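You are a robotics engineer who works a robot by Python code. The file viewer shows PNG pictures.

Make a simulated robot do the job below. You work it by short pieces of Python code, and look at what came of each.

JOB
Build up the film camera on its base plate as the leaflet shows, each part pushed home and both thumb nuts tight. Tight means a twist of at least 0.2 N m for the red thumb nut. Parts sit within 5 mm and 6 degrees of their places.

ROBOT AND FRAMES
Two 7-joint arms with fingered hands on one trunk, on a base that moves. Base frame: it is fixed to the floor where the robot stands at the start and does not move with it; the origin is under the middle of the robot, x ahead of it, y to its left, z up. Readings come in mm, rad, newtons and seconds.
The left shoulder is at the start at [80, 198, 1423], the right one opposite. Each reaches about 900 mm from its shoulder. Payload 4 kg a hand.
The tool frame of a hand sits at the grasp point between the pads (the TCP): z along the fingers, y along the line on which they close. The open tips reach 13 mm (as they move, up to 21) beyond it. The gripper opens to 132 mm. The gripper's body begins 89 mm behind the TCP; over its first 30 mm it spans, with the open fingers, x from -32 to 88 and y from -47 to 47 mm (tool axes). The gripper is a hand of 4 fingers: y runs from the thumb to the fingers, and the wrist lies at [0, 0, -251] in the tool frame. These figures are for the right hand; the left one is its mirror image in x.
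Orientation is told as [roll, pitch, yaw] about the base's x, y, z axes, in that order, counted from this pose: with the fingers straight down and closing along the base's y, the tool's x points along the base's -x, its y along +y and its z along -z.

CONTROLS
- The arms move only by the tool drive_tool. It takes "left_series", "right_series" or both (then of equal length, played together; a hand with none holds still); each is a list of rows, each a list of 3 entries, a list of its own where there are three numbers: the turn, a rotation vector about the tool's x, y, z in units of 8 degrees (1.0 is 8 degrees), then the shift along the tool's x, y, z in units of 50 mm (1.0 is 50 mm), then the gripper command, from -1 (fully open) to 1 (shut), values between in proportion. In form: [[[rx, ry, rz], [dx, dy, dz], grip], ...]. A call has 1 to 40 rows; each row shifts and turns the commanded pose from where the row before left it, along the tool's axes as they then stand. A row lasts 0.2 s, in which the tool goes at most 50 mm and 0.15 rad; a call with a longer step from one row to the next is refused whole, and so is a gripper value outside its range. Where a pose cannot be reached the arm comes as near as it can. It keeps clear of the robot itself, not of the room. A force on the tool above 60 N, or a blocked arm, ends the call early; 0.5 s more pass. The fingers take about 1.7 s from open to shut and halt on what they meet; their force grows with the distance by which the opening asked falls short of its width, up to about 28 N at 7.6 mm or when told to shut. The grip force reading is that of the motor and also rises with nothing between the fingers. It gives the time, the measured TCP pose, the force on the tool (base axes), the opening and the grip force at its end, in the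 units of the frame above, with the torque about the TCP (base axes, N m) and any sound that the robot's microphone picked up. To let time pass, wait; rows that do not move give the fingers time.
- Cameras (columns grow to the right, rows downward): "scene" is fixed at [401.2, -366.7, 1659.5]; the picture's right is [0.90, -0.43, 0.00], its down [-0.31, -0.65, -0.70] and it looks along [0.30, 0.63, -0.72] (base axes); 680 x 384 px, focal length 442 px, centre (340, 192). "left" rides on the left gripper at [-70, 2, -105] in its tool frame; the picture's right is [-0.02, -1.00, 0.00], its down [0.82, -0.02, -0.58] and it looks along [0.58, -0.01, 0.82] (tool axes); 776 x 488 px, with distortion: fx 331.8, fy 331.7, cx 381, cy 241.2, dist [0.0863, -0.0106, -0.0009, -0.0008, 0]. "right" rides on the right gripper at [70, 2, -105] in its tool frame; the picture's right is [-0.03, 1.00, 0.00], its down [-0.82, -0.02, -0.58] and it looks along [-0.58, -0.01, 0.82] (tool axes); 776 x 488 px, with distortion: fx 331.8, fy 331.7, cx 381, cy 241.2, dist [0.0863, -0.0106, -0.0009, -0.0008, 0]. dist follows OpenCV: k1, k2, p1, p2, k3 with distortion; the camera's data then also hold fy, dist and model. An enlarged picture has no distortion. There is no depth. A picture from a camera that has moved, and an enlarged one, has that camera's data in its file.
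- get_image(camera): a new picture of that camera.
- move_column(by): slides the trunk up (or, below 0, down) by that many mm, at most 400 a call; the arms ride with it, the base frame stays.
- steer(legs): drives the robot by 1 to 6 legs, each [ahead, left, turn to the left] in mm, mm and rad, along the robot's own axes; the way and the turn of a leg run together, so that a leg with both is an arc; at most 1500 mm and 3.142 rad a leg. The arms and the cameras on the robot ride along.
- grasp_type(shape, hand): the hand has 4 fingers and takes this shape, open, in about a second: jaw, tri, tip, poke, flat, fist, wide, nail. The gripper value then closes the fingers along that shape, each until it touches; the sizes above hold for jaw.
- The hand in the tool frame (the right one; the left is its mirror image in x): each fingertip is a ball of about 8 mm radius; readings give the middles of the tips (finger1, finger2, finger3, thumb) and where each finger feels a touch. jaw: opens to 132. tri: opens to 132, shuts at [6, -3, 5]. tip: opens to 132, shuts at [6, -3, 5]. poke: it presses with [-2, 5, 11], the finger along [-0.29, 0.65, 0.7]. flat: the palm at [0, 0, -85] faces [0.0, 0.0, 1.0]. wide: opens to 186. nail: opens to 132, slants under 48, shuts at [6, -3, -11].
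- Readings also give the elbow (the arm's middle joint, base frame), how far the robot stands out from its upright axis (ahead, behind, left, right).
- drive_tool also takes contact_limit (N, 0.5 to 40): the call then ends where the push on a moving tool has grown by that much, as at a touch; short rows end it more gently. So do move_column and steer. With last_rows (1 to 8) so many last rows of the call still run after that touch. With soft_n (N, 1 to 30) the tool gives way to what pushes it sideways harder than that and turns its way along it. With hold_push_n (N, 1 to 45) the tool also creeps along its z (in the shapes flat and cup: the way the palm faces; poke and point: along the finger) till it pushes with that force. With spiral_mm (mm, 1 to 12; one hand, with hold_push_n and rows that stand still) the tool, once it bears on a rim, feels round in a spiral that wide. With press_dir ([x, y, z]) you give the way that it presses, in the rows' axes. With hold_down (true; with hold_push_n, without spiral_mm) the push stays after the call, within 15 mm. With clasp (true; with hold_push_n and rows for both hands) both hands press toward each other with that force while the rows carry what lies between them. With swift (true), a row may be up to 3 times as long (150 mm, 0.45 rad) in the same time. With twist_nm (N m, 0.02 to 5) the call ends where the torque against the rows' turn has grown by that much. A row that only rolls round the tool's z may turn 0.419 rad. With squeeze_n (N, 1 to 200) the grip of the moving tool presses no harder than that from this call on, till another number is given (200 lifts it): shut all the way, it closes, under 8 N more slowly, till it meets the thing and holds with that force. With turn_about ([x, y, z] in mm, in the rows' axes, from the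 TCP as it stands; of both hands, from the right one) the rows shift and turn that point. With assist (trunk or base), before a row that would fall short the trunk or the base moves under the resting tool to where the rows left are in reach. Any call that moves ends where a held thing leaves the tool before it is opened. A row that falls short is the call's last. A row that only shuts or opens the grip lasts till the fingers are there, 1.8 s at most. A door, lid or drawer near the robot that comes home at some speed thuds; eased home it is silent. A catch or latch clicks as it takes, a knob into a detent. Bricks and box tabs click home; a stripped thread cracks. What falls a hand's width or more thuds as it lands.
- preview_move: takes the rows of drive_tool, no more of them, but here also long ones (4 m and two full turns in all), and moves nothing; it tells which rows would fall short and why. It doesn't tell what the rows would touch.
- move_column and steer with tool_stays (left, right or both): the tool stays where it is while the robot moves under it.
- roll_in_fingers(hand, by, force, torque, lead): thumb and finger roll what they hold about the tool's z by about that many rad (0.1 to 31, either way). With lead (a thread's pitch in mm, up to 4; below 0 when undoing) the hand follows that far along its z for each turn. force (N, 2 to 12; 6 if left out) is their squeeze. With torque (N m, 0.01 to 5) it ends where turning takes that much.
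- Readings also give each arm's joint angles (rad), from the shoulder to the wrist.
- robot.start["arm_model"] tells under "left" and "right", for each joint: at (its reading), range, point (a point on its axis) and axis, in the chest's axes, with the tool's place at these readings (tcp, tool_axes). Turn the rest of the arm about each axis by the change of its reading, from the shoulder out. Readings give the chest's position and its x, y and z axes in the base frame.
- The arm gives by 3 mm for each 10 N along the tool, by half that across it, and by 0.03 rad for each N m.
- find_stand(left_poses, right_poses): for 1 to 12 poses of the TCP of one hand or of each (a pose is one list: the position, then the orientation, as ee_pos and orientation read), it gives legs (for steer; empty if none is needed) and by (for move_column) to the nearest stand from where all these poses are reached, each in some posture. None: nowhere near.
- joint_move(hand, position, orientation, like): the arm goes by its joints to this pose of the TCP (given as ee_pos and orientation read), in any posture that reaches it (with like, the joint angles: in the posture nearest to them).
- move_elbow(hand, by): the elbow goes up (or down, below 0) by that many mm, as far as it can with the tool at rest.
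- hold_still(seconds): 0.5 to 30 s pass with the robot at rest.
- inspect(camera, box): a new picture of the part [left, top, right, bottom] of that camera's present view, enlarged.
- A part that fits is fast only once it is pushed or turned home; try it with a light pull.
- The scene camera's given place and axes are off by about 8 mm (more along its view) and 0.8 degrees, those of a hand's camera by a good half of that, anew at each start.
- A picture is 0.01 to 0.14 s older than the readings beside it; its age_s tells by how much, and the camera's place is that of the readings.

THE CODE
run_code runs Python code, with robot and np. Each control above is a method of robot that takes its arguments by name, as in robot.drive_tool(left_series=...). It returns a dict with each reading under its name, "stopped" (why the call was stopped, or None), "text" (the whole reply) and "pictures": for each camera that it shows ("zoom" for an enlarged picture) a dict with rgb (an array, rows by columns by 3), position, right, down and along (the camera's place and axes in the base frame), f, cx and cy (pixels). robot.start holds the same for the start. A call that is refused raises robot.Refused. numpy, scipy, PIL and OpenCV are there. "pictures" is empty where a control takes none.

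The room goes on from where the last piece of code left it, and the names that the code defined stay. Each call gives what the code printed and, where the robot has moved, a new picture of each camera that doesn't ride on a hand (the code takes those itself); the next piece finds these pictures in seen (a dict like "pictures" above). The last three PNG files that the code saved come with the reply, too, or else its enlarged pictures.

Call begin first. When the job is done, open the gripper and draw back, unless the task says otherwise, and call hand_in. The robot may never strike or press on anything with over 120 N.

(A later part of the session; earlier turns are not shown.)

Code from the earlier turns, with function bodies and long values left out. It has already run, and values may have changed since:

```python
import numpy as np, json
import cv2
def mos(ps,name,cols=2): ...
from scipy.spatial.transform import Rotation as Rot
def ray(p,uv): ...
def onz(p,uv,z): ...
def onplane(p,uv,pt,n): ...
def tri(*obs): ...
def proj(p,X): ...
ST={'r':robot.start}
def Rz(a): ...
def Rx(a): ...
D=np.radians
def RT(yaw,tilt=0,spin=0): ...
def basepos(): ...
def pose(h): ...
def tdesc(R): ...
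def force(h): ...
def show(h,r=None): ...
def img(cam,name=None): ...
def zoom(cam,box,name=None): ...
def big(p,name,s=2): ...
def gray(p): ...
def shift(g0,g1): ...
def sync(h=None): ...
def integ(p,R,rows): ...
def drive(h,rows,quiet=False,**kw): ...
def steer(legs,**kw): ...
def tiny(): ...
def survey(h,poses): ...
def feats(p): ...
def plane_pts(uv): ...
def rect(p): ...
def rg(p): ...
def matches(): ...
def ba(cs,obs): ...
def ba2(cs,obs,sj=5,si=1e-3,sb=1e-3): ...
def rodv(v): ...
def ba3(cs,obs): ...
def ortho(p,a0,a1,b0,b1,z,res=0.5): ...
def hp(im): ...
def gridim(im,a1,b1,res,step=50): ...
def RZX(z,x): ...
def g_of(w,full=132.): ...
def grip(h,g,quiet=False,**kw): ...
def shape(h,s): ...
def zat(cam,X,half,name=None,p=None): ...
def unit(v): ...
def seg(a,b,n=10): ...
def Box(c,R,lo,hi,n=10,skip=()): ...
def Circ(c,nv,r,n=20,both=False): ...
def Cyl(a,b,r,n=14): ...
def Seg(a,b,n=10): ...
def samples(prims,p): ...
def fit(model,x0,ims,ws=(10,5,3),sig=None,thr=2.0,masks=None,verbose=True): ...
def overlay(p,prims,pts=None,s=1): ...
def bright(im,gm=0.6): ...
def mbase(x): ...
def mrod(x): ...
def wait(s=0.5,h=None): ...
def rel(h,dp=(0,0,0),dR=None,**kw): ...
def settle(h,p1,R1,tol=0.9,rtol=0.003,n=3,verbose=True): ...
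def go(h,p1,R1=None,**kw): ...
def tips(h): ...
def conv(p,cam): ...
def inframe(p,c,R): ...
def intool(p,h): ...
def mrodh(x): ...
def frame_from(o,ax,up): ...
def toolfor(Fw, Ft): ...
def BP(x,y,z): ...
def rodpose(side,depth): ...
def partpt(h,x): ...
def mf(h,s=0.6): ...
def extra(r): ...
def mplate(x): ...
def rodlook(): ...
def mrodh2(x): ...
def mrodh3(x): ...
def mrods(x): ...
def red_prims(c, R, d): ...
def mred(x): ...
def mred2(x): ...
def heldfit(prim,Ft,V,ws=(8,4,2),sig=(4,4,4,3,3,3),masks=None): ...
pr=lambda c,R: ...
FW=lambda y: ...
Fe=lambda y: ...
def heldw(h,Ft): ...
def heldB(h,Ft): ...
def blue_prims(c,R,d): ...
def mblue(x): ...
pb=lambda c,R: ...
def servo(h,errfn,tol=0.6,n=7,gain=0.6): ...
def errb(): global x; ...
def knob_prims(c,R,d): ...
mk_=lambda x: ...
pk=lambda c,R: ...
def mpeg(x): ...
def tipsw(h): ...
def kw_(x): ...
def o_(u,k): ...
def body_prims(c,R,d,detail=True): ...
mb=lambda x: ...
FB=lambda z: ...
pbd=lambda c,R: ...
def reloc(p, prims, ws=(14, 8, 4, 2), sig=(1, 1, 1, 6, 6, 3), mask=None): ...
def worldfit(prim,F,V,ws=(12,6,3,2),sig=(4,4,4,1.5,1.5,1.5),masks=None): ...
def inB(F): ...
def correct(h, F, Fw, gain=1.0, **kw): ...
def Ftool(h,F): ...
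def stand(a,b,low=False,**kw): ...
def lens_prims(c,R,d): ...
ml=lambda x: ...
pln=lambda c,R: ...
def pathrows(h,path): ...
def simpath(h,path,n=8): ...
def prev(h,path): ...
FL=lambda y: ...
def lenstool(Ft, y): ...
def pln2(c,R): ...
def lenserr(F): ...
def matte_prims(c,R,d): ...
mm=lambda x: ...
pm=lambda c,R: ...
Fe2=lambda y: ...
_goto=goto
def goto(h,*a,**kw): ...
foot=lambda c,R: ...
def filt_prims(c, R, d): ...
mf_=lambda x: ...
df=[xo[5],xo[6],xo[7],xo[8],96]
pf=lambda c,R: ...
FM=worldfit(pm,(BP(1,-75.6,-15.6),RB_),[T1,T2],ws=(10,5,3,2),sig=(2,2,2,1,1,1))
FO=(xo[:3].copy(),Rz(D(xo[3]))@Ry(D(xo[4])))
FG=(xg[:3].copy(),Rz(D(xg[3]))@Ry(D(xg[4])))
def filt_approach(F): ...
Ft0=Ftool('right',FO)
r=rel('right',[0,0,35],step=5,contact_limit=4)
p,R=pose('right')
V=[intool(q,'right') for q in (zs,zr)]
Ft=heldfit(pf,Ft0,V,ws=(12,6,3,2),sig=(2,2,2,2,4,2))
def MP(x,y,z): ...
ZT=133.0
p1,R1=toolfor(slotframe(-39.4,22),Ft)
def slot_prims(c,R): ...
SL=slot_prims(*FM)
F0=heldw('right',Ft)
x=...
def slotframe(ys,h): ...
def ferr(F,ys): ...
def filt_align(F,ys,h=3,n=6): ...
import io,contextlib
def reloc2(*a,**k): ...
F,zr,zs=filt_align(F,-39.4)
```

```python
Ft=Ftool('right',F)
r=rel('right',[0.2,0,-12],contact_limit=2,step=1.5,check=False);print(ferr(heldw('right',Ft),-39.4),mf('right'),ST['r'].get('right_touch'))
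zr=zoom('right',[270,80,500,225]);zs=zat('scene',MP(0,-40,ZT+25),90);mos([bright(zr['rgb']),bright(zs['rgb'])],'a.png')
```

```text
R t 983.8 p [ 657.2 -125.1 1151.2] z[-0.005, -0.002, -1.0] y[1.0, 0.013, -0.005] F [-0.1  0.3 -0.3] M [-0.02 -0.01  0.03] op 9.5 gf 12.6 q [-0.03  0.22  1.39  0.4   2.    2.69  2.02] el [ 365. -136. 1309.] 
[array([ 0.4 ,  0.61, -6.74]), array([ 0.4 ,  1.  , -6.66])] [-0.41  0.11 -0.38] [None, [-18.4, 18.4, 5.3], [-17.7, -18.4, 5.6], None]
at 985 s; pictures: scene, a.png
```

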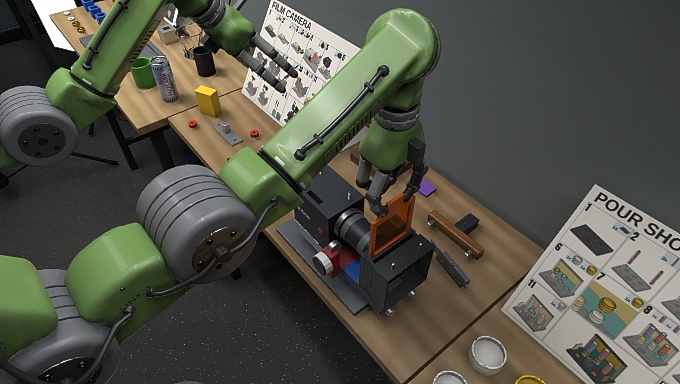

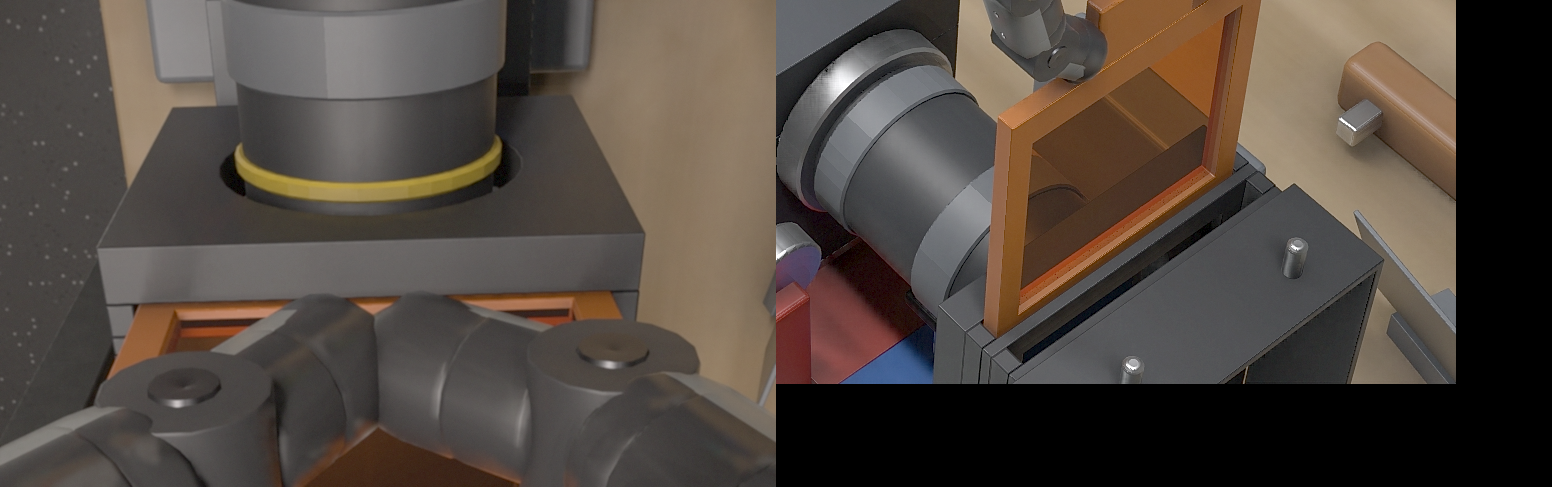

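```python
def filt_down(ys):
    for i in range(7):
        c,R=heldw('right',Ft);e=FM[1].T@(c-FM[0])-[0,ys,ZT]
        r=rel('right',FM[1]@[-0.4*e[0],-0.4*e[1],-20],contact_limit=4,step=4,check=False,quiet=True)
        c,R=heldw('right',Ft);print(FM[1].T@(c-FM[0])-[0,ys,ZT],force('right'),ST['r'].get('right_touch'));extra(r)
        if r['stopped']:break
filt_down(-39.4);print(mf('right'))
zs=zat('scene',MP(0,-40,ZT+10),90,'a.png')
```

```text
[ 1.02 -1.1  70.09] [ 0.05 -0.22 -0.7 ] [None, [-18.1, 17.4, 5.0], [-18.0, -18.4, 5.0], None]
[ 0.31 -0.65 49.19] [ 0.27 -0.58 -0.7 ] [None, [-17.9, 18.4, 4.5], [-18.1, -18.1, 5.4], None]
[ 1.86 -1.41 30.49] [ 0.26 -1.91 -0.1 ] [None, [-18.1, 17.6, 5.2], [-18.4, -18.0, 5.0], None]
[-1.34  0.17 10.41] [ 1.36 -0.33 -0.7 ] [None, [-17.2, 18.2, 5.4], [-18.2, -18.0, 5.6], None]
R t 995.4 p [ 657.5 -127.2 1066.3] z[-0.007, -0.002, -1.0] y[1.0, 0.014, -0.007] F [ 0.4 -0.6 -1. ] M [-0.01 -0.01 -0.01] op 9.6 gf 13.1 q [-0.03  0.13  1.18  0.58  2.21  2.43  2.23] el [ 353. -135. 1256.] STOP stopped in row 5 (right hand): the force on the tool changed by as much as was asked; the commanded pose now lies on the row's line, as far along as the tool got
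[ 0.75 -0.41  5.09] [ 0.37 -0.6  -1.  ] [None, [-18.7, 18.2, 4.3], [-17.6, -18.0, 5.0], None]
[ 0.01 -0.44 -0.58]
at 996 s; pictures: scene, a.png
```

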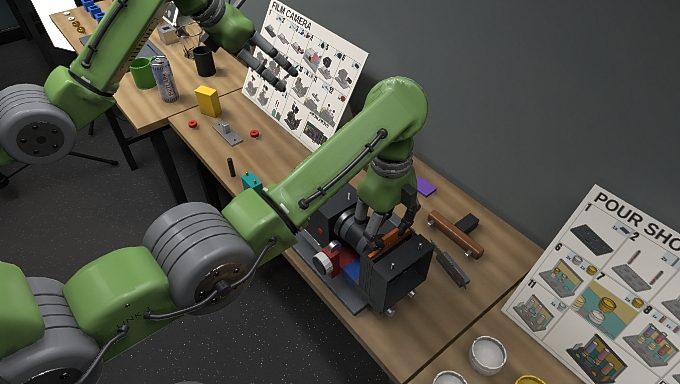

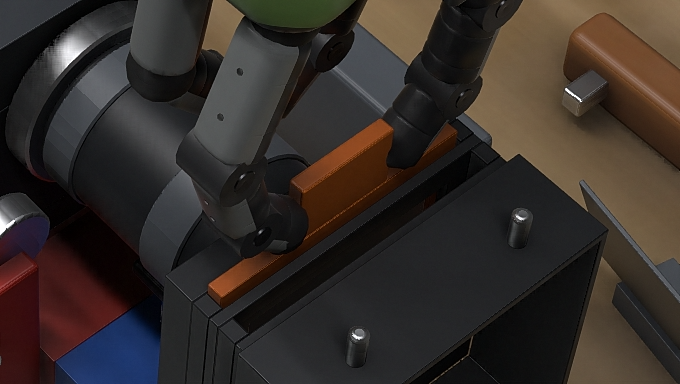

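```python
for i in range(4):
    r=rel('right',[0,0,-2],step=1,check=False,quiet=True);extra(r);f=mf('right')
    c,R=heldw('right',Ft);print(FM[1].T@(c-FM[0])-[0,-39.4,ZT],f,ST['r'].get('right_touch'))
    if f[2]>5:break
zs=zat('scene',MP(0,-40,ZT+10),90,'a.png')
```

```text
[ 0.34 -0.49  3.59] [ 0.43 -0.13  0.92] [None, [-18.8, 17.4, 4.1], [-18.1, -18.3, 4.8], None]
[-0.95 -0.85  4.26] [ 0.41 -1.04  3.76] [None, [-19.0, 18.1, 4.5], [-18.9, -17.8, 4.6], None]
[-0.35 -1.09  2.28] [-0.27 -0.42  6.23] [None, [-19.4, 18.1, 4.4], [-18.3, -18.0, 5.3], None]
at 1002 s; pictures: scene, a.png
```

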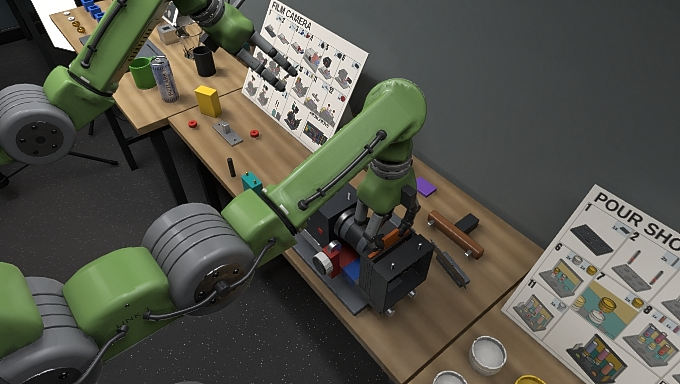

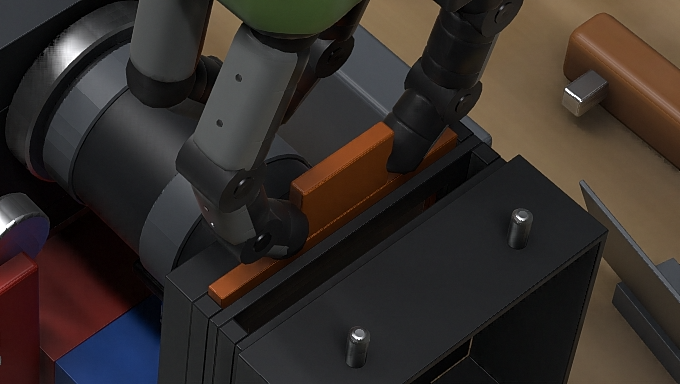

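```python
rel('right',[0,0,3],step=1.5,check=False,quiet=True)
grip('right',g_of(50),quiet=True);sync('right')
r=rel('right',[0,0,45],step=10,contact_limit=4,quiet=True);assert not r['stopped']
goto('right',[690,-130,1140],RT(0,5,0),quiet=True)
stand(250,300)
zr,zs,Fr=filt_approach(FG)
r=grip('right',1,squeeze_n=7);tch=r.get('right_touch');print(tch)
assert tch[1] is not None and tch[2] is not None and abs(tch[1][1]-18)<2 and abs(tch[2][1]+18)<2
r=grip('right',1,squeeze_n=13,quiet=True);Ft0=Ftool('right',FG);print(Ft0[0],r.get('right_touch'))
r=rel('right',[0,0,35],step=5,contact_limit=4);print(mf('right'),ST['r'].get('right_touch'));assert not r['stopped']
rel('right',[-25,0,30],step=8,quiet=True)
rel('right',[-55,-20,160],step=20,quiet=True);wait(1);print(ST['r'].get('right_touch'))
p,R=pose('right');zs=zat('scene',p+[18,0,-50],110);zr=zoom('right',[200,70,570,325])
V=[intool(q,'right') for q in (zs,zr)];Ft=heldfit(pf,Ft0,V,ws=(12,6,3,2),sig=(2,2,2,2,4,2))
mos([overlay(q,pf(*Ft)) for q in V],'a.png')
```

```text
base [251.   293.71   0.04] None chest [ 255.99  294.77 1427.7 ]
fit [-0.28 -0.   -0.82 -0.   -0.    0.  ] sd [0.09 0.03 0.09 0.01 0.01 0.01] n 82 inl 63
[-0.18 -0.5  -0.15] [-0.45 -0.49 -0.97]
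R t 1025.0 p [911.8 158.8 983.9] z[0.003, 0.0, -1.0] y[-0.048, 0.999, 0.0] F [-0.  -0.5  0.2] M [-0.01  0.02  0.04] op 6.6 gf 7.2 q [-0.11  0.67  0.59  0.32  2.52  1.92  1.01] el [ 605.  128. 1269.] 
[None, [-18.4, 19.2, 5.7], [-17.9, -16.7, 5.2], None]
[-19.07  -0.99  18.05] [None, [-17.8, 19.0, 5.2], [-17.9, -16.8, 5.9], None]
R t 1028.2 p [ 910.6  159.2 1018.2] z[0.003, 0.0, -1.0] y[-0.048, 0.999, 0.0] F [ 0.1 -0.2 -0.6] M [-0.01  0.02  0.  ] op 7.1 gf 13.4 q [-0.11  0.64  0.7   0.31  2.47  2.03  0.96] el [ 601.  128. 1284.] 
[-0.11 -0.15 -0.36] [None, [-18.0, 18.6, 4.7], [-18.1, -16.8, 4.9], None]
[None, [-17.8, 18.9, 5.1], [-17.7, -15.7, 5.4], None]
fit [-0.65  1.92 -1.74 -0.31 -0.52  0.11] sd [0.09 0.05 0.09 0.06 0.07 0.11] n 195 inl 139
at 1034 s; pictures: scene, a.png
```

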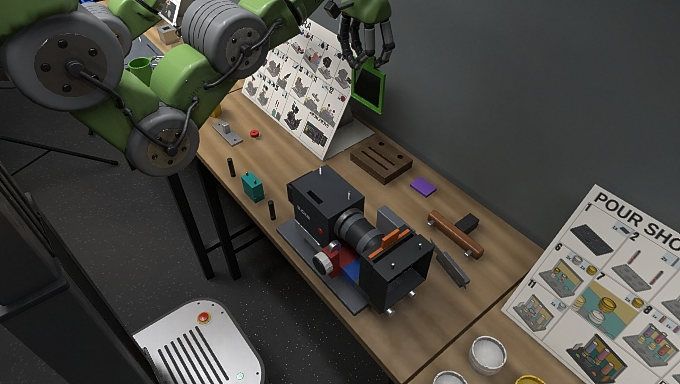

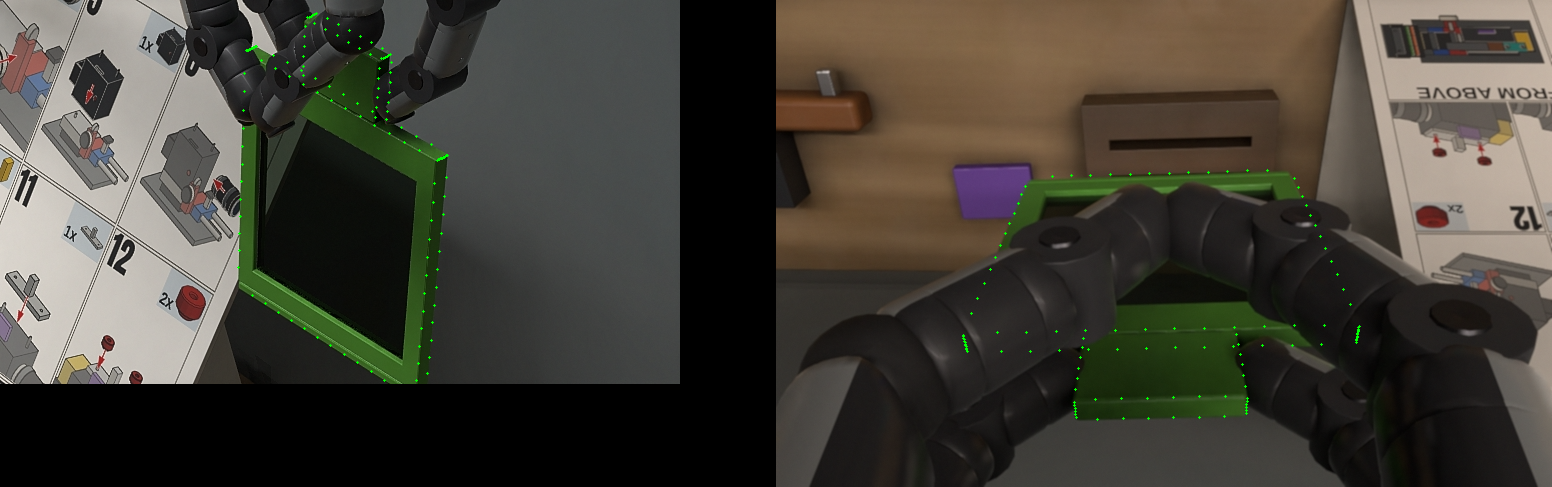

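```python
goto('right',None,RT(-89.5,0,0),quiet=True)
stand(70,35)
show('right')
p1,R1=toolfor(slotframe(-50.4,45),Ft);print(p1)
goto('right',p1,R1,quiet=True,step=15)
p1,R1=toolfor(slotframe(-50.4,16),Ft);go('right',p1,R1,step=8);wait()
SL=slot_prims(*FM)[:1]+slot_prims(*FM)[5:]
zr=zoom('right',[250,50,520,220]);zs=zat('scene',MP(0,-40,ZT+25),90)
reloc2(zr,SL,ws=(6,3,2));reloc2(zs,SL,ws=(5,3,2))
F=worldfit(pf,heldw('right',Ft),[zr,zs],ws=(8,4,2),sig=(2,2,2,1,1,1));print(ferr(F,-50.4))
F,zr,zs=filt_align(F,-50.4,h=4)
mos([bright(overlay(q,pf(*F)+SL)) for q in (zr,zs)],'a.png')
```

```text
base [65.32 37.39  0.04] None chest [  69.84   36.5  1417.6 ]
R t 1041.8 p [ 645.9 -115.9 1209.3] z[-0.003, 0.005, -1.0] y[1.0, 0.01, -0.003] F [ 0.6 -0.  -0.9] M [-0.01  0.01  0.01] op 7.1 gf 12.9 q [-0.09  0.39  1.5   0.18  1.83  2.88  1.91] el [ 359. -142. 1348.] 
[ 656.54 -135.5  1203.33]
R t 1046.1 p [ 656.1 -135.8 1173.5] z[-0.008, -0.003, -1.0] y[1.0, 0.013, -0.008] F [ 0.5 -0.7  0.2] M [ 0.   -0.04  0.  ] op 7.1 gf 12.9 q [-0.05  0.35  1.38  0.3   1.92  2.78  1.95] el [ 365. -149. 1324.] 
fit [-0.89 -1.07  0.64 -0.18  0.07  0.76] sd [0.14 0.25 0.21 0.14 0.1  0.25] n 50 inl 34
[array([-1.26, -2.12, 15.9 ]), array([-1.27, -0.67, 15.9 ])]
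[-3.65 -3.46  5.12 -3.7  -1.83  2.7 ]
[-1.68 -2.94  1.27 -1.72 -0.1   0.69]
[ 0.81 -1.98  1.18  0.8  -0.88  0.82]
[-1.02  2.05  0.11 -1.08 -0.97 -1.08]
[-1.81  0.03  1.54 -1.83 -1.69  0.76]
[0.95 2.39 4.3  0.94 1.13 4.94]
at 1056 s; pictures: scene, a.png
```

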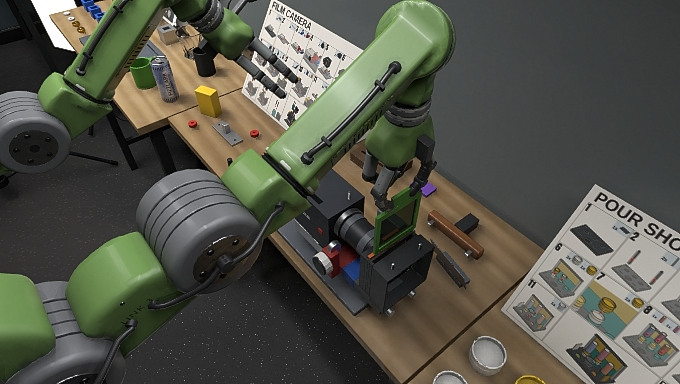

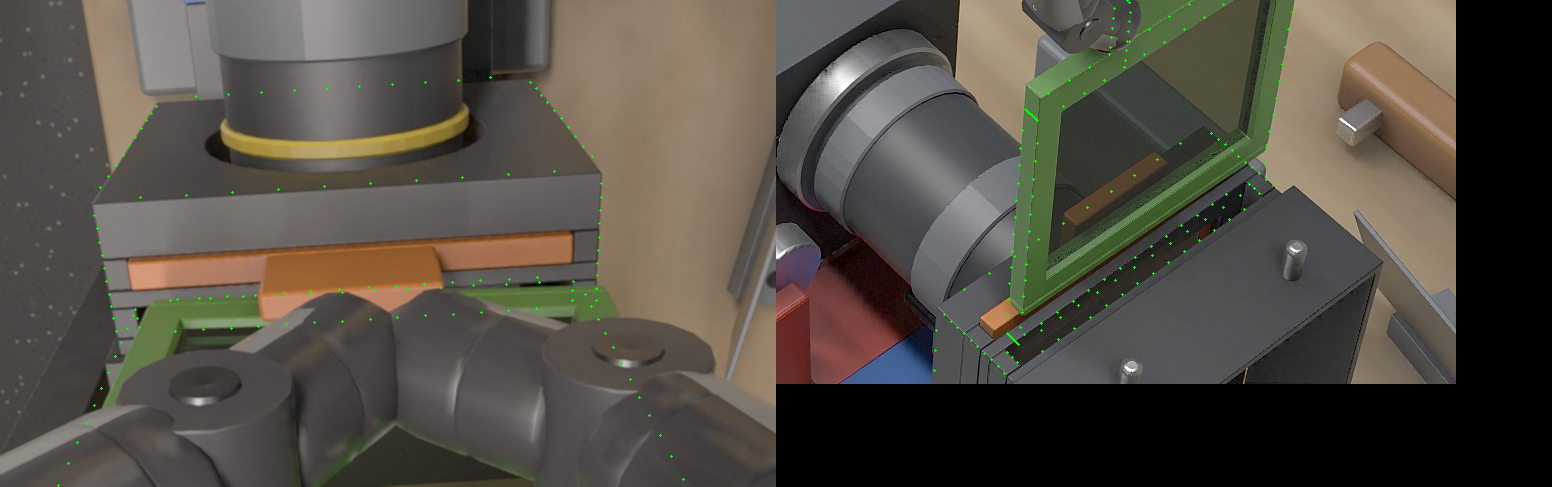

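```python
def chan(p,w,sg=1.0):
    q=dict(p);im=p['rgb'].astype(np.float32);s=im.sum(2,keepdims=True)+30
    c=(im/s)@np.array(w,np.float32)*500;q['sm']=np.repeat(cv2.GaussianBlur(c,(0,0),sg)[...,None],3,2);return q
GRN=[-1,1,0]
F0=heldw('right',Ft);print(ferr(F0,-50.4),force('right'))
F=worldfit(pf,F0,[chan(zr,GRN),chan(zs,GRN)],ws=(10,5,3),sig=(1.5,1.5,1.5,.5,.5,.5));print(ferr(F,-50.4))
mos([bright(overlay(q,pf(*F)+SL)) for q in (zr,zs)],'a.png')
```

```text
[array([ 5.53,  7.23, 12.54]), array([ 5.45,  4.9 , 15.71])] [-0.03  0.32 -1.  ]
fit [-1.34  1.11 -0.72 -1.57 -0.19  0.28] sd [0.1  0.13 0.17 0.09 0.07 0.11] n 106 inl 73
[array([ 4.47,  5.45, 11.56]), array([ 4.39,  3.66, 15.06])]
at 1056 s; pictures: a.png
```

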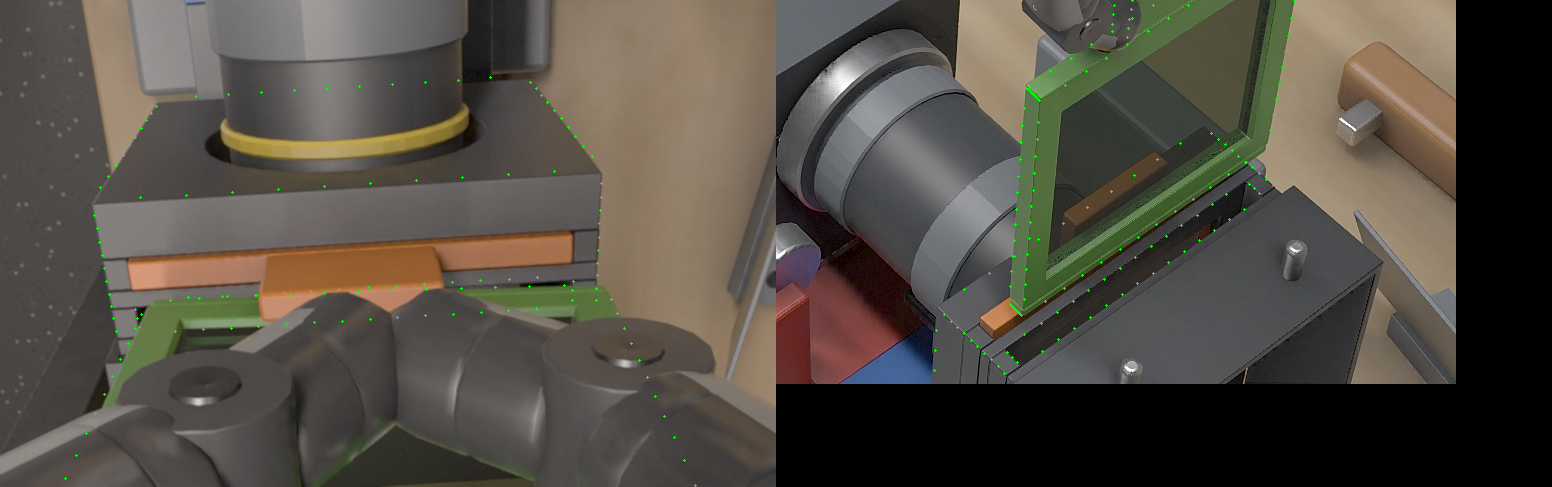

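```python
def filt_align(F,ys,h,w,n=6):
    global Ft
    Ft=Ftool('right',F)
    for i in range(n):
        correct('right',F,slotframe(ys,h),gain=1.0 if i==0 else 0.65,step=4);wait()
        zr=zoom('right',[270,80,500,225]);zs=zat('scene',MP(0,-40,ZT+45),110)
        for z in (zr,zs): reloc2(z,SL,ws=(4,3,2),sig=(.6,.6,.6,2,2,2))
        F0=heldw('right',Ft);x=fit(lambda x:pf(F0[0]+x[:3],rodv(D(x[3:6]))@F0[1]),np.zeros(6),[chan(zr,w),chan(zs,w)],ws=(10,5,3),sig=(1,1,1,.7,.3,.3),verbose=False)
        F=(F0[0]+x[:3],rodv(D(x[3:6]))@F0[1]);e=np.array(ferr(F,ys));print(e.ravel(),x.round(1))
        if np.abs(e[:,:2]).max()<0.55:break
    return F,zr,zs
F,zr,zs=filt_align(F,-50.4,5,GRN)
mos([bright(overlay(q,pf(*F)+SL)) for q in (zr,zs)],'a.png')
```

```text
[-0.11  2.14  4.99 -0.11  2.45  5.55] [-0.2  0.6  0.2  1.2 -0.1 -0.2]
[-0.15  1.14  5.81 -0.15  0.81  5.95] [ 0.2  0.1  1.5  1.3 -0.1  0. ]
[-0.98  0.7   6.61 -0.99  1.34  6.09] [-0.6 -0.1  1.7  1.4  0.  -0. ]
[-0.86 -1.8   6.01 -0.86 -1.97  5.79] [-0.4 -0.5  2.3  1.5  0.1  0.1]
[ 0.44 -0.29  3.23  0.44 -0.67  3.21] [-0.6 -0.6  2.1  1.6 -0.  -0. ]
[-1.7   0.6   6.91 -1.7   1.32  6.68] [-1.2  0.4  2.6  1.5  0.1  0.1]
at 1066 s; pictures: scene, a.png
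```

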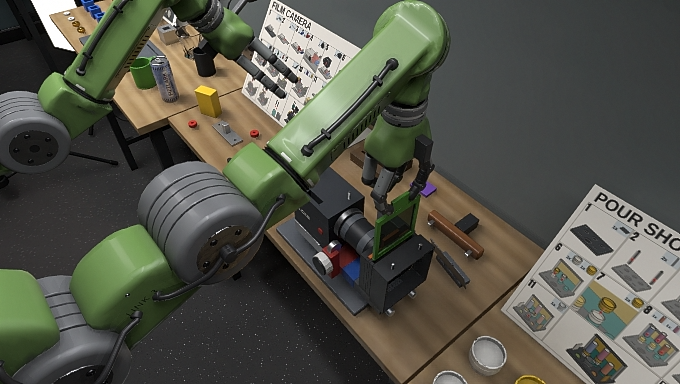

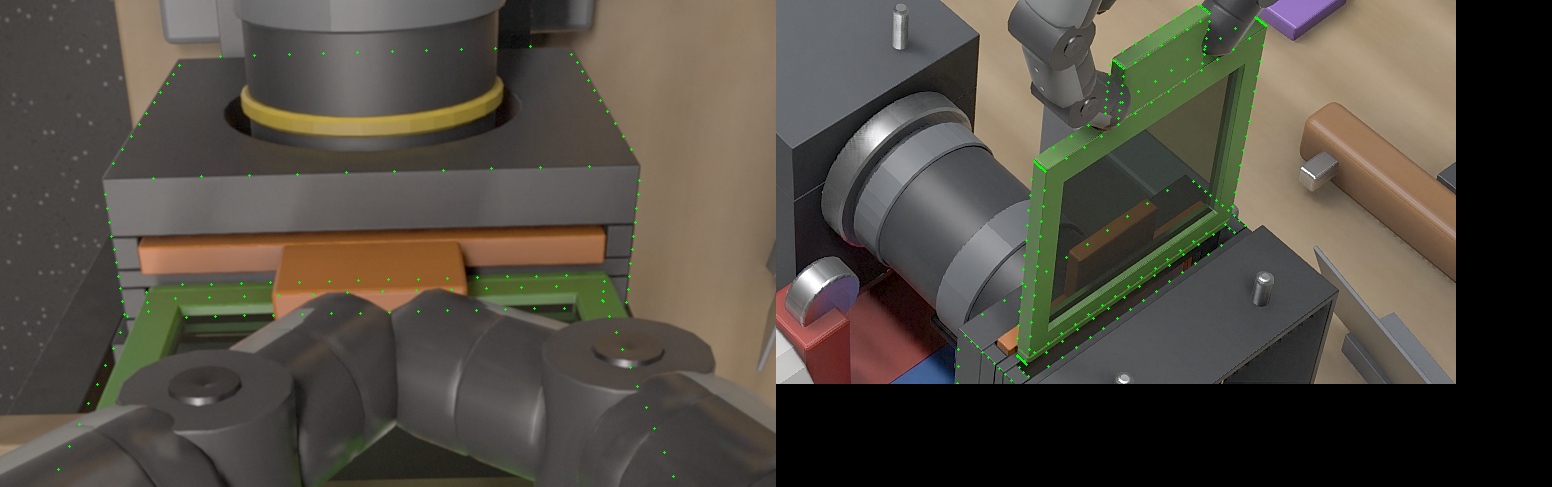

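```python
def filt_meas(ys,w):
    wait();zr=zoom('right',[270,80,500,225]);zs=zat('scene',MP(0,-40,ZT+45),110)
    for z in (zr,zs): reloc2(z,SL,ws=(4,3,2),sig=(.6,.6,.6,2,2,2))
    F0=heldw('right',Ft);x=fit(lambda x:pf(F0[0]+x[:3],rodv(D(x[3:6]))@F0[1]),np.zeros(6),[chan(zr,w),chan(zs,w)],ws=(10,5,3),sig=(1,1,1,.7,.3,.3),verbose=False)
    F=(F0[0]+x[:3],rodv(D(x[3:6]))@F0[1]);return F,np.array(ferr(F,ys)),zr,zs
Ft=Ftool('right',F);done=False
for i in range(14):
    F,e,zr,zs=filt_meas(-50.4,GRN);print(e.ravel());m=e.mean(0)
    if abs(m[0])<0.65 and abs(m[1])<0.6 and m[2]<5:
        r=rel('right',[0,0,-(m[2]+7)],contact_limit=2,step=1.5,check=False,quiet=True)
        F,e,zr,zs=filt_meas(-50.4,GRN);print(' after',e.ravel(),force('right'))
        if e[:,2].max()<-3: done=True;break
        rel('right',[0,0,4],check=False,quiet=True,step=2);continue
    r=rel('right',FM[1]@(-(m-[0,0,3.0])*0.45),check=False,quiet=True,contact_limit=3)
print(done);mos([bright(overlay(q,pf(*F)+SL)) for q in (zr,zs)],'a.png')
```

```text
[-1.81  0.56  7.08 -1.81  1.33  6.84]
[-0.55 -1.41  4.2  -0.56 -0.75  3.89]
[-0.67 -0.62  3.05 -0.67  0.17  2.57]
[0.56 0.42 1.66 0.55 0.91 0.86]
[-0.57 -1.67  4.52 -0.57 -0.92  4.3 ]
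[0.43 0.35 1.32 0.43 0.88 0.78]
[ 0.6  -0.39  2.73  0.6   0.11  2.47]
 after [ 0.08  2.77 -8.54  0.08  3.46 -8.63] [ 0.25 -1.5  -0.3 ]
True
at 1080 s; pictures: scene, a.png
```

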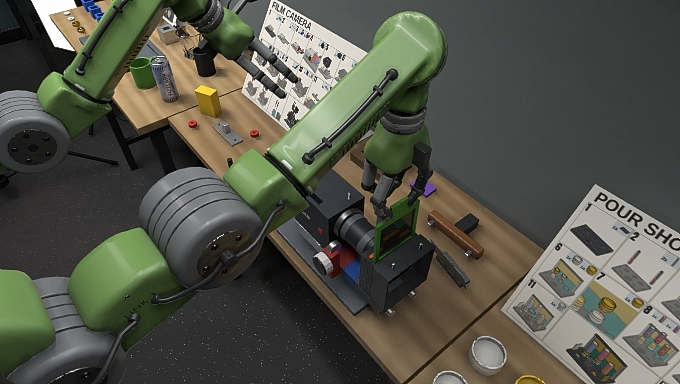

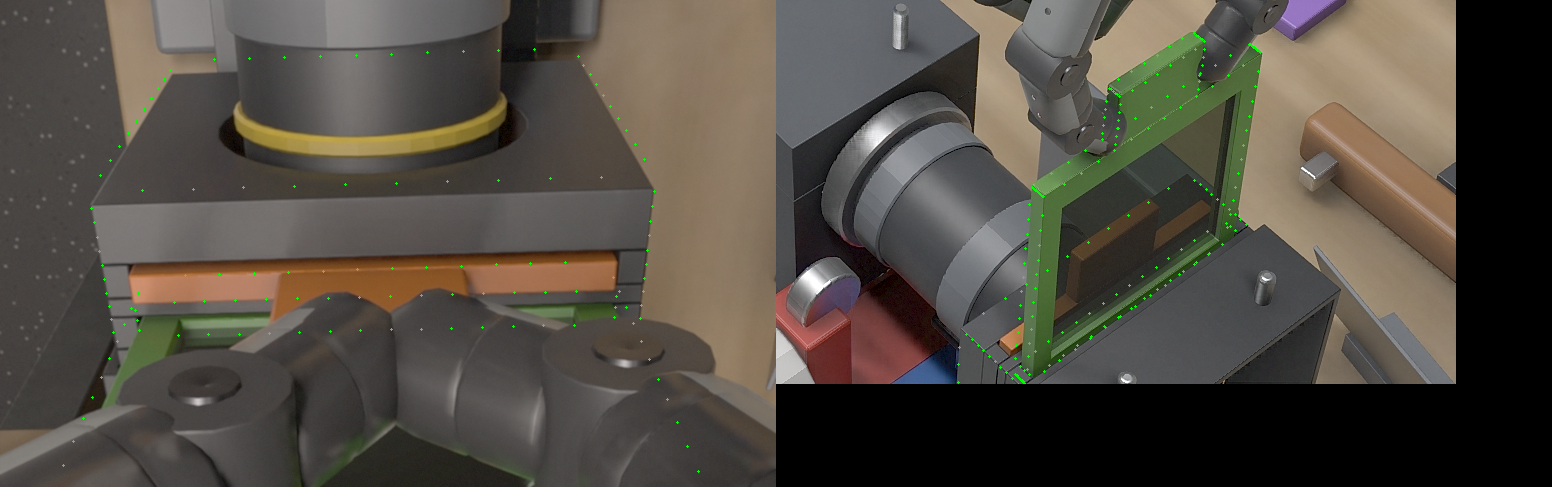

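```python
filt_down(-50.4)
for i in range(4):
    r=rel('right',[0,0,-2],step=1,check=False,quiet=True);extra(r);f=mf('right')
    c,R=heldw('right',Ft);e=FM[1].T@(c-FM[0])-[0,-50.4,ZT];print(e,f)
    if f[2]>4:break
if e[2]<7:
    rel('right',[0,0,2.5],step=1.5,check=False,quiet=True)
    grip('right',g_of(50),quiet=True,squeeze_n=200);sync('right')
    r=rel('right',[0,0,45],step=10,contact_limit=4,quiet=True);assert not r['stopped']
    goto('right',[720,-150,1150],RT(0,10,0),quiet=True)
wait();zs=zat('scene',MP(0,-40,ZT-30),150,'a.png')
```

```text
[-0.52  0.74 72.7 ] [-0.45 -1.85  2.1 ] [None, [-18.3, 19.2, 5.6], [-17.8, -16.6, 4.9], None]
[ 0.51 -0.72 51.91] [-0.65 -0.56  0.3 ] [None, [-18.0, 19.0, 5.6], [-17.5, -16.9, 5.0], None]
[ 2.24 -1.6  31.51] [-1.42 -2.02  0.2 ] [None, [-18.4, 18.6, 5.3], [-18.0, -17.4, 5.1], None]
[ 0.54  0.23 12.7 ] [-1.81 -1.11  0.9 ] [None, [-18.4, 18.9, 5.2], [-17.6, -17.3, 4.7], None]
R t 1089.5 p [ 660.4 -138.6 1066.2] z[-0.013, -0.0, -1.0] y[1.0, 0.01, -0.013] F [-1.  -1.7  2.1] M [-0.02  0.03 -0.01] op 7.1 gf 13.2 q [-0.04  0.25  1.05  0.59  2.19  2.46  2.22] el [ 362. -149. 1254.] STOP stopped in row 5 (right hand): the force on the tool changed by as much as was asked; the commanded pose now lies on the row's line, as far along as the tool got
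[ 1.37 -0.55  6.39] [-1.03 -1.71  2.1 ] [None, [-18.0, 19.4, 5.3], [-17.2, -16.5, 4.7], None]
[-0.68  0.01  5.5 ] [-2.16 -1.81  5.4 ]
at 1099 s; pictures: scene, a.png
```

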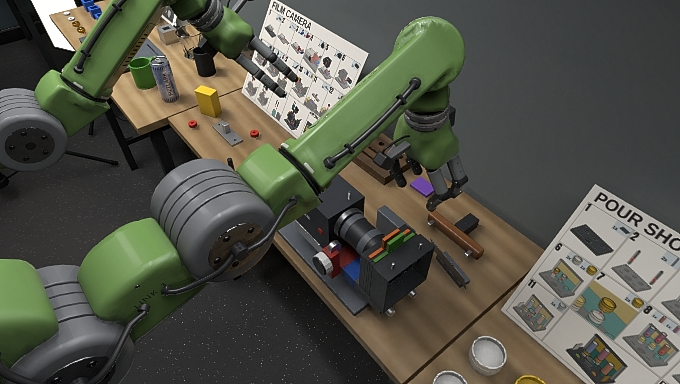

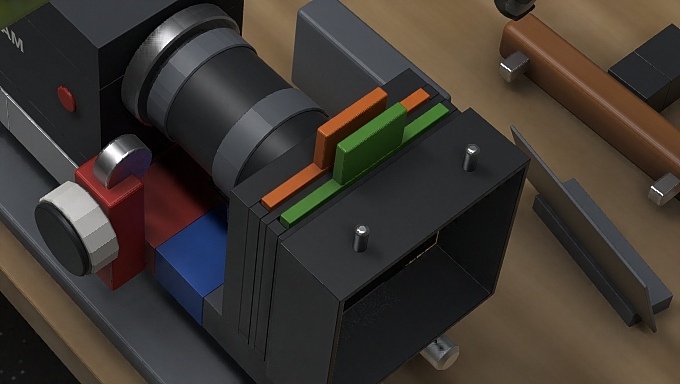

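```python
stand(200,30)
goto('right',[850,-185,1050],RT(0,0,0),g=-1,quiet=True);wait()
H1=zat('right',[825,-185,885],80)
goto('right',[830,-60,1040],RT(-90,0,0),quiet=True);wait()
H2=zat('right',[825,-185,885],70)
goto('right',[830,60,1130],RT(0,10,0),quiet=True);wait()
H3=zat('scene',[825,-185,885],80)
mos([bright(q['rgb']) for q in (H1,H2,H3)],'a.png')
```

```text
base [206.47  30.1    0.32] None chest [ 215.47   32.03 1432.8 ]
at 1111 s; pictures: scene, a.png
```

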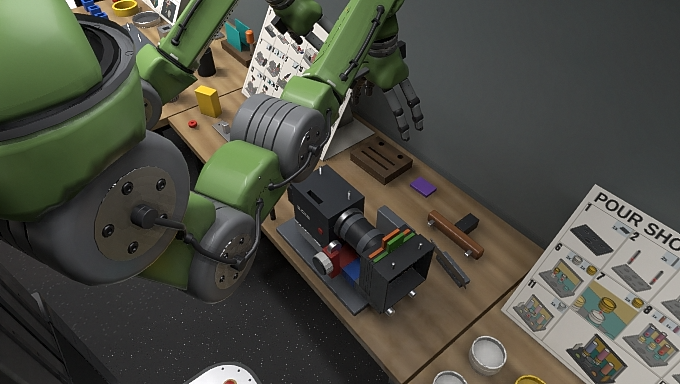

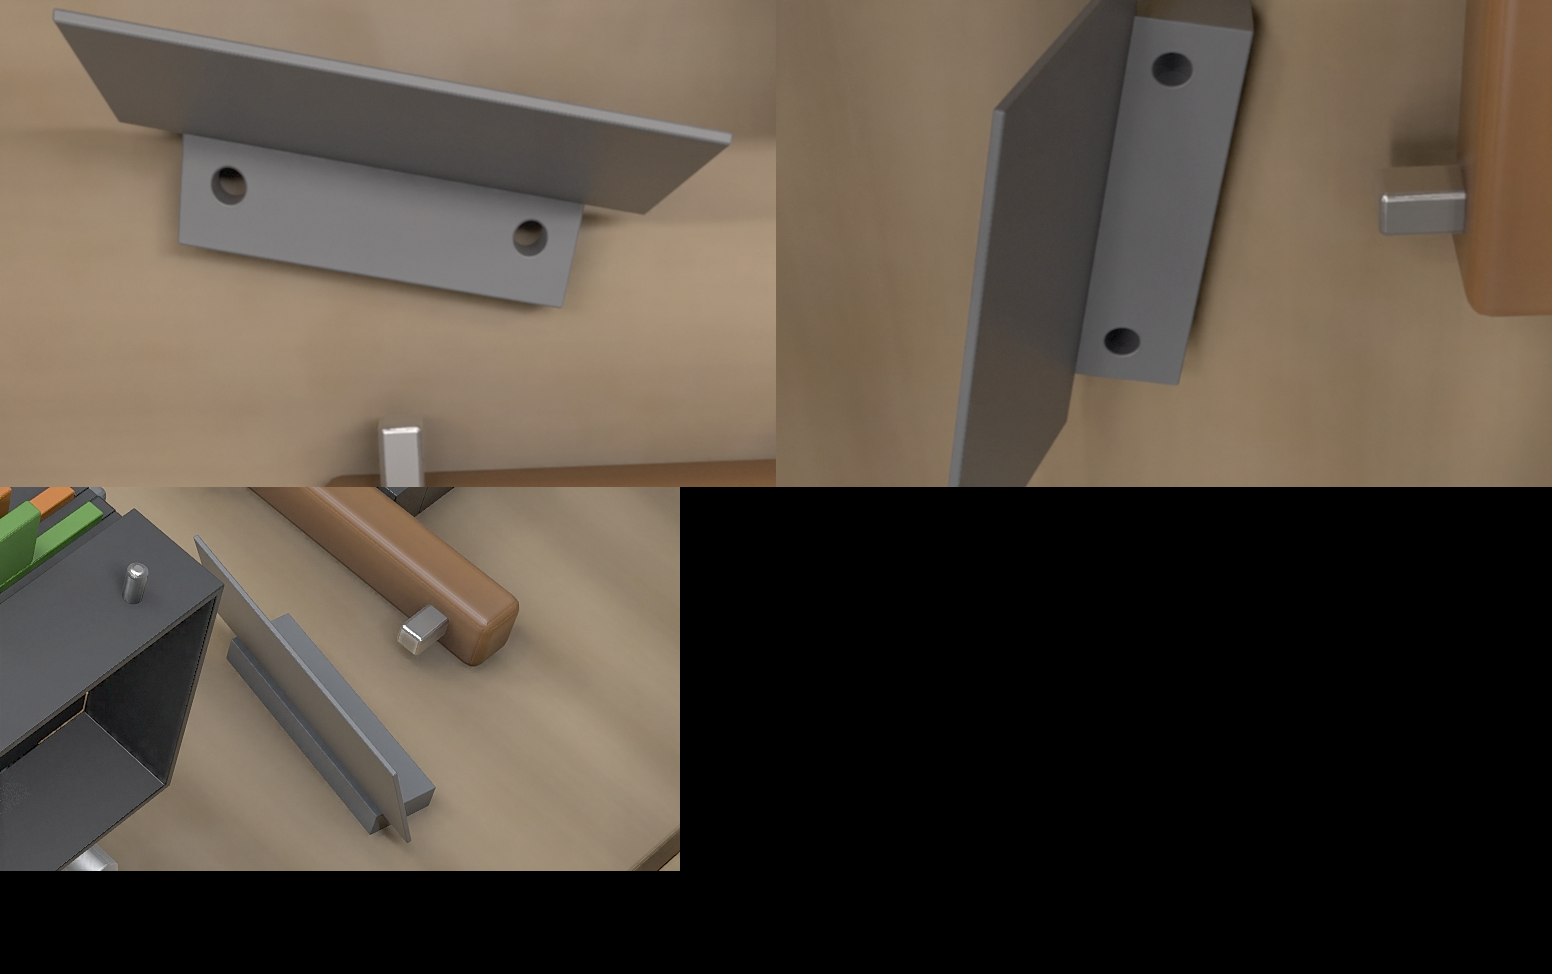

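```python
import inspect as _i
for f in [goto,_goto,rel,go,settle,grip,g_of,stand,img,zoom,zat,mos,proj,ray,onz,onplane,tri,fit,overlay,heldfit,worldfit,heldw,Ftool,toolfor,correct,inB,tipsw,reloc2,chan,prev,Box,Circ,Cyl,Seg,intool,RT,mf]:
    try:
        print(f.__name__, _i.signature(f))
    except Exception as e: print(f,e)
print(pose('right'),pose('left'),basepos())
print(type(H1), H1.keys() if hasattr(H1,'keys') else '')
```

```text
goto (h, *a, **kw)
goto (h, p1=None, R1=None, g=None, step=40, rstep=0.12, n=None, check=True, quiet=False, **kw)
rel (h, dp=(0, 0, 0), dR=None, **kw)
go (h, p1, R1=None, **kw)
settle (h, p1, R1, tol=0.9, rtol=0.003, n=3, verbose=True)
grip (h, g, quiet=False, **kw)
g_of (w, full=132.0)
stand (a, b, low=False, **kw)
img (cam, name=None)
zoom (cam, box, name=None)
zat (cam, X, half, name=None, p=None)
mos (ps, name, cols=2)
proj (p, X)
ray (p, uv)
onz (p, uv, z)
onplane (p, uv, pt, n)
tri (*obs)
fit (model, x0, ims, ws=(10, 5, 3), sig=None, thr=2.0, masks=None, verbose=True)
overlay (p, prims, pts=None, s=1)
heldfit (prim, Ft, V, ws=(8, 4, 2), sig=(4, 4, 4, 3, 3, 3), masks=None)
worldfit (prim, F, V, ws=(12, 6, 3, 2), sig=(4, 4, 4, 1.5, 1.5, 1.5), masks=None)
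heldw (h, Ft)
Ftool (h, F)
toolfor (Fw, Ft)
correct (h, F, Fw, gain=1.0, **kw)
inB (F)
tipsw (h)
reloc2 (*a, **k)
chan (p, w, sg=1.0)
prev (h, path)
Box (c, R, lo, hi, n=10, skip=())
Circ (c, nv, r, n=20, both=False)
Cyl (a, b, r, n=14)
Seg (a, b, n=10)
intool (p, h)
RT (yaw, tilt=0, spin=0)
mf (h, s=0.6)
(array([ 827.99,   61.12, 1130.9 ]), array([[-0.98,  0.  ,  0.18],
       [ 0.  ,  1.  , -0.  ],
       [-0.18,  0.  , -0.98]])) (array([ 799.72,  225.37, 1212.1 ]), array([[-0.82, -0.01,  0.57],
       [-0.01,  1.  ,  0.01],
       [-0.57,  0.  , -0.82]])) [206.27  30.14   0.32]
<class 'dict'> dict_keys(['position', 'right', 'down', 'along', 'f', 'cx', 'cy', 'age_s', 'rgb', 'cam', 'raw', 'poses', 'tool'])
at 1111 s; pictures: none, as the robot has not moved
```

```python
import inspect as _i
print(fit.__doc__, Box.__doc__, worldfit.__doc__)
from PIL import Image
for n,p in (('h1',H1),('h2',H2),('h3',H3)):
    print(n,p['rgb'].shape,p['position'],p['f'],p['cam'])
    Image.fromarray(p['rgb']).save(n+'.png')
import os
print(os.getcwd(), sorted(os.listdir('.'))[:300])
```

```text
None None None
h1 (487, 776, 3) [ 774.3  -179.26 1156.57] 1238.4 right
h2 (487, 776, 3) [ 830.71   11.34 1146.29] 1799.5 right
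h3 (384, 680, 3) [ 299.86 -457.56 1659.24] 2651.0 scene
/workdir/runs/start0 ['.link', '.mark', '.new', '.shown', 'a.png', 'b.png', 'c.png', 'h1.png', 'h2.png', 'h3.png', 'now.json', 'pics', 'printed.txt', 't.png']
at 1111 s; pictures: h1.png, h2.png, h3.png
```

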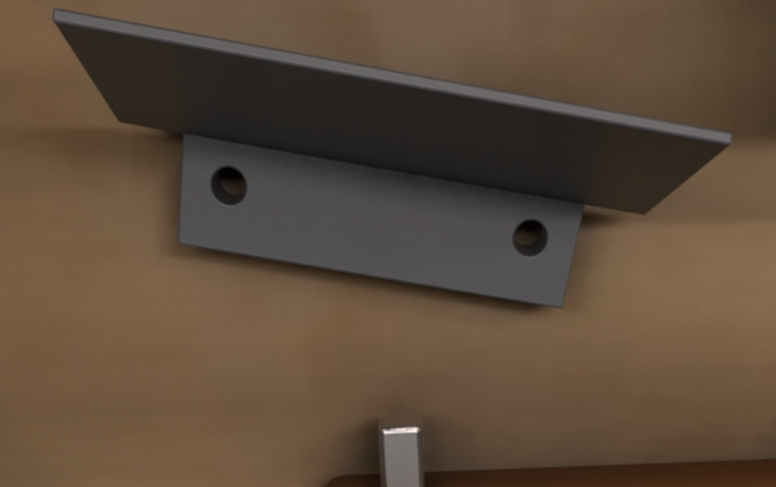

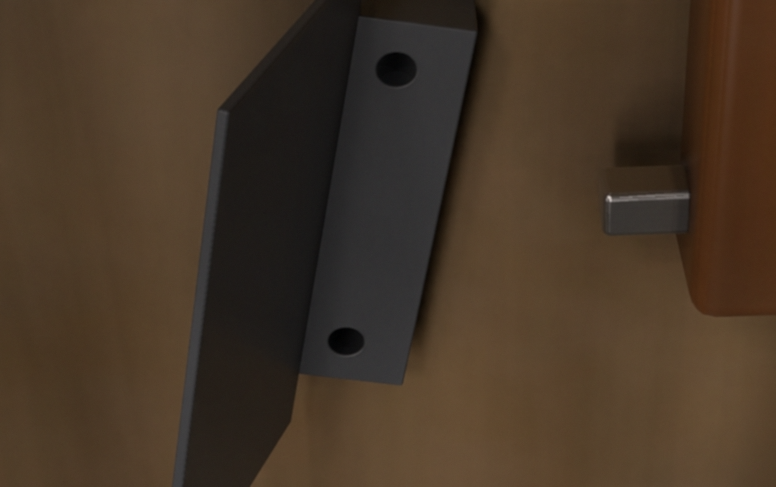

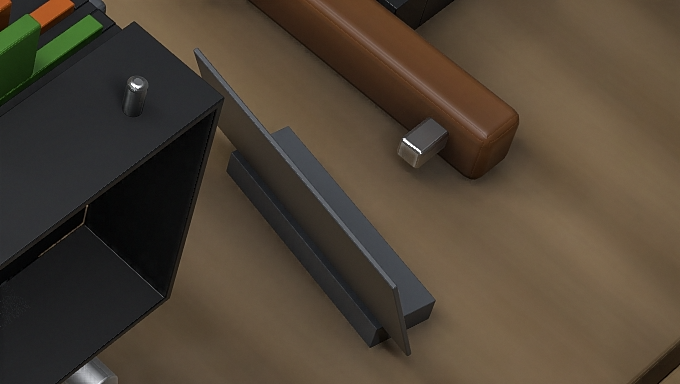

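```python
print(tri((H1,(229,185)),(H2,(396,69))))
print(tri((H1,(530,237)),(H2,(346,341))))
print(tri((H1,(180,243)),(H2,(477,31)),(H3,(434,302))))
print(tri((H1,(562,307)),(H2,(403,384)),(H3,(287,127))))
print(tri((H1,(55,12)),(H2,(222,110)),(H3,(394,285))))
print(tri((H1,(731,138)),(H3,(197,50))))
print(tri((H1,(120,121)),(H3,(408,353))))
print(tri((H1,(644,213)),(H2,(291,422))))
```

```text
(array([ 830.35, -232.9 ,  749.04]), [4.33, 4.33])
(array([ 817.47, -161.22,  939.56]), [2.12, 2.12])
(array([ 849.56, -217.15,  803.69]), [26.07, 24.96, 17.65])
(array([ 821.34, -165.08,  929.58]), [13.04, 12.66, 16.69])
(array([ 798.69, -217.18,  859.83]), [35.34, 39.27, 24.01])
(array([ 804.05, -127.3 ,  925.63]), [0.71, 0.71])
(array([ 803.99, -238.57,  869.71]), [0.41, 0.41])
(array([ 810.16, -148.47,  970.49]), [3.29, 3.29])
at 1111 s; pictures: none, as the robot has not moved
```

```python
h1=tri((H1,(229,185)),(H2,(346,341)));print(h1)
h2=tri((H1,(530,237)),(H2,(396,69)));print(h2)
print(tri((H1,(180,243)),(H2,(403,384)),(H3,(434,302))))
print(tri((H1,(562,307)),(H2,(477,31)),(H3,(287,127))))
print(tri((H1,(55,12)),(H3,(394,285))))
print(tri((H1,(731,138)),(H3,(197,50)),(H2,(222,110))))
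print(tri((H1,(120,121)),(H3,(408,353)),(H2,(291,422))))
for uv in [(371,347),(229,172)]: print(onz(H3,uv,860))
```

```text
(array([ 816.  , -217.49,  873.5 ]), [0.12, 0.12])
(array([ 827.78, -155.06,  873.65]), [0.08, 0.08])
(array([ 826.75, -230.45,  870.78]), [1.03, 0.79, 0.86])
(array([ 842.11, -148.32,  871.6 ]), [0.96, 0.58, 0.81])
(array([ 783.1 , -234.69,  926.95]), [0.05, 0.05])
(array([ 803.25, -127.96,  927.48]), [0.94, 0.8, 0.31])
(array([ 803.39, -238.9 ,  871.9 ]), [0.8, 0.96, 0.79])
[ 801.65 -226.08  860.  ]
[ 817.35 -144.88  860.  ]
at 1111 s; pictures: none, as the robot has not moved
```

```python
def flag_prims(c,R,d):
    hx,y0,y1,t,hr,hs,px,py,pz,ang,L,th=d
    Rp=R@Rx(D(ang)) if False else R@Rot.from_euler('x',ang,degrees=True).as_matrix()
    o=[Box(c,R,[-hx,y0,0],[hx,y1,t],skip=((1,0),)),Box(c+R@np.array([0,py,pz]),Rp,[-px,-th/2,0],[px,th/2,L],skip=((2,0),))]
    for s in(-1,1): o.append(Circ(c+R@np.array([s*hs,0,t]),R[:,2],hr))
    return o
def rz(a): return Rot.from_euler('z',a,degrees=True).as_matrix()
def m(x): return flag_prims(np.array([x[0],x[1],860]),rz(x[2]),x[3:])
x0=[821.9,-186.3,-100.7,42,-11,13,12,3.7,31.8,54.5,-9,12,20,59,2.4]
x=fit(m,x0,[H1,H2,H3],ws=(8,5,3,2),sig=[3,3,2]+[3]*12)
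mos([overlay(p,m(x)) for p in (H1,H2,H3)],'a.png')
```

```text
fit [ 821.89 -186.38 -100.64   41.51  -11.     12.82   13.37    3.52   31.74   54.62   -8.98   12.69   19.62   59.64    1.45] sd [0.05 0.03 0.03 0.04 3.   0.07 0.06 0.03 0.04 0.03 0.72 2.   0.11 2.12 0.05] n 331 inl 237
at 1111 s; pictures: a.png
```

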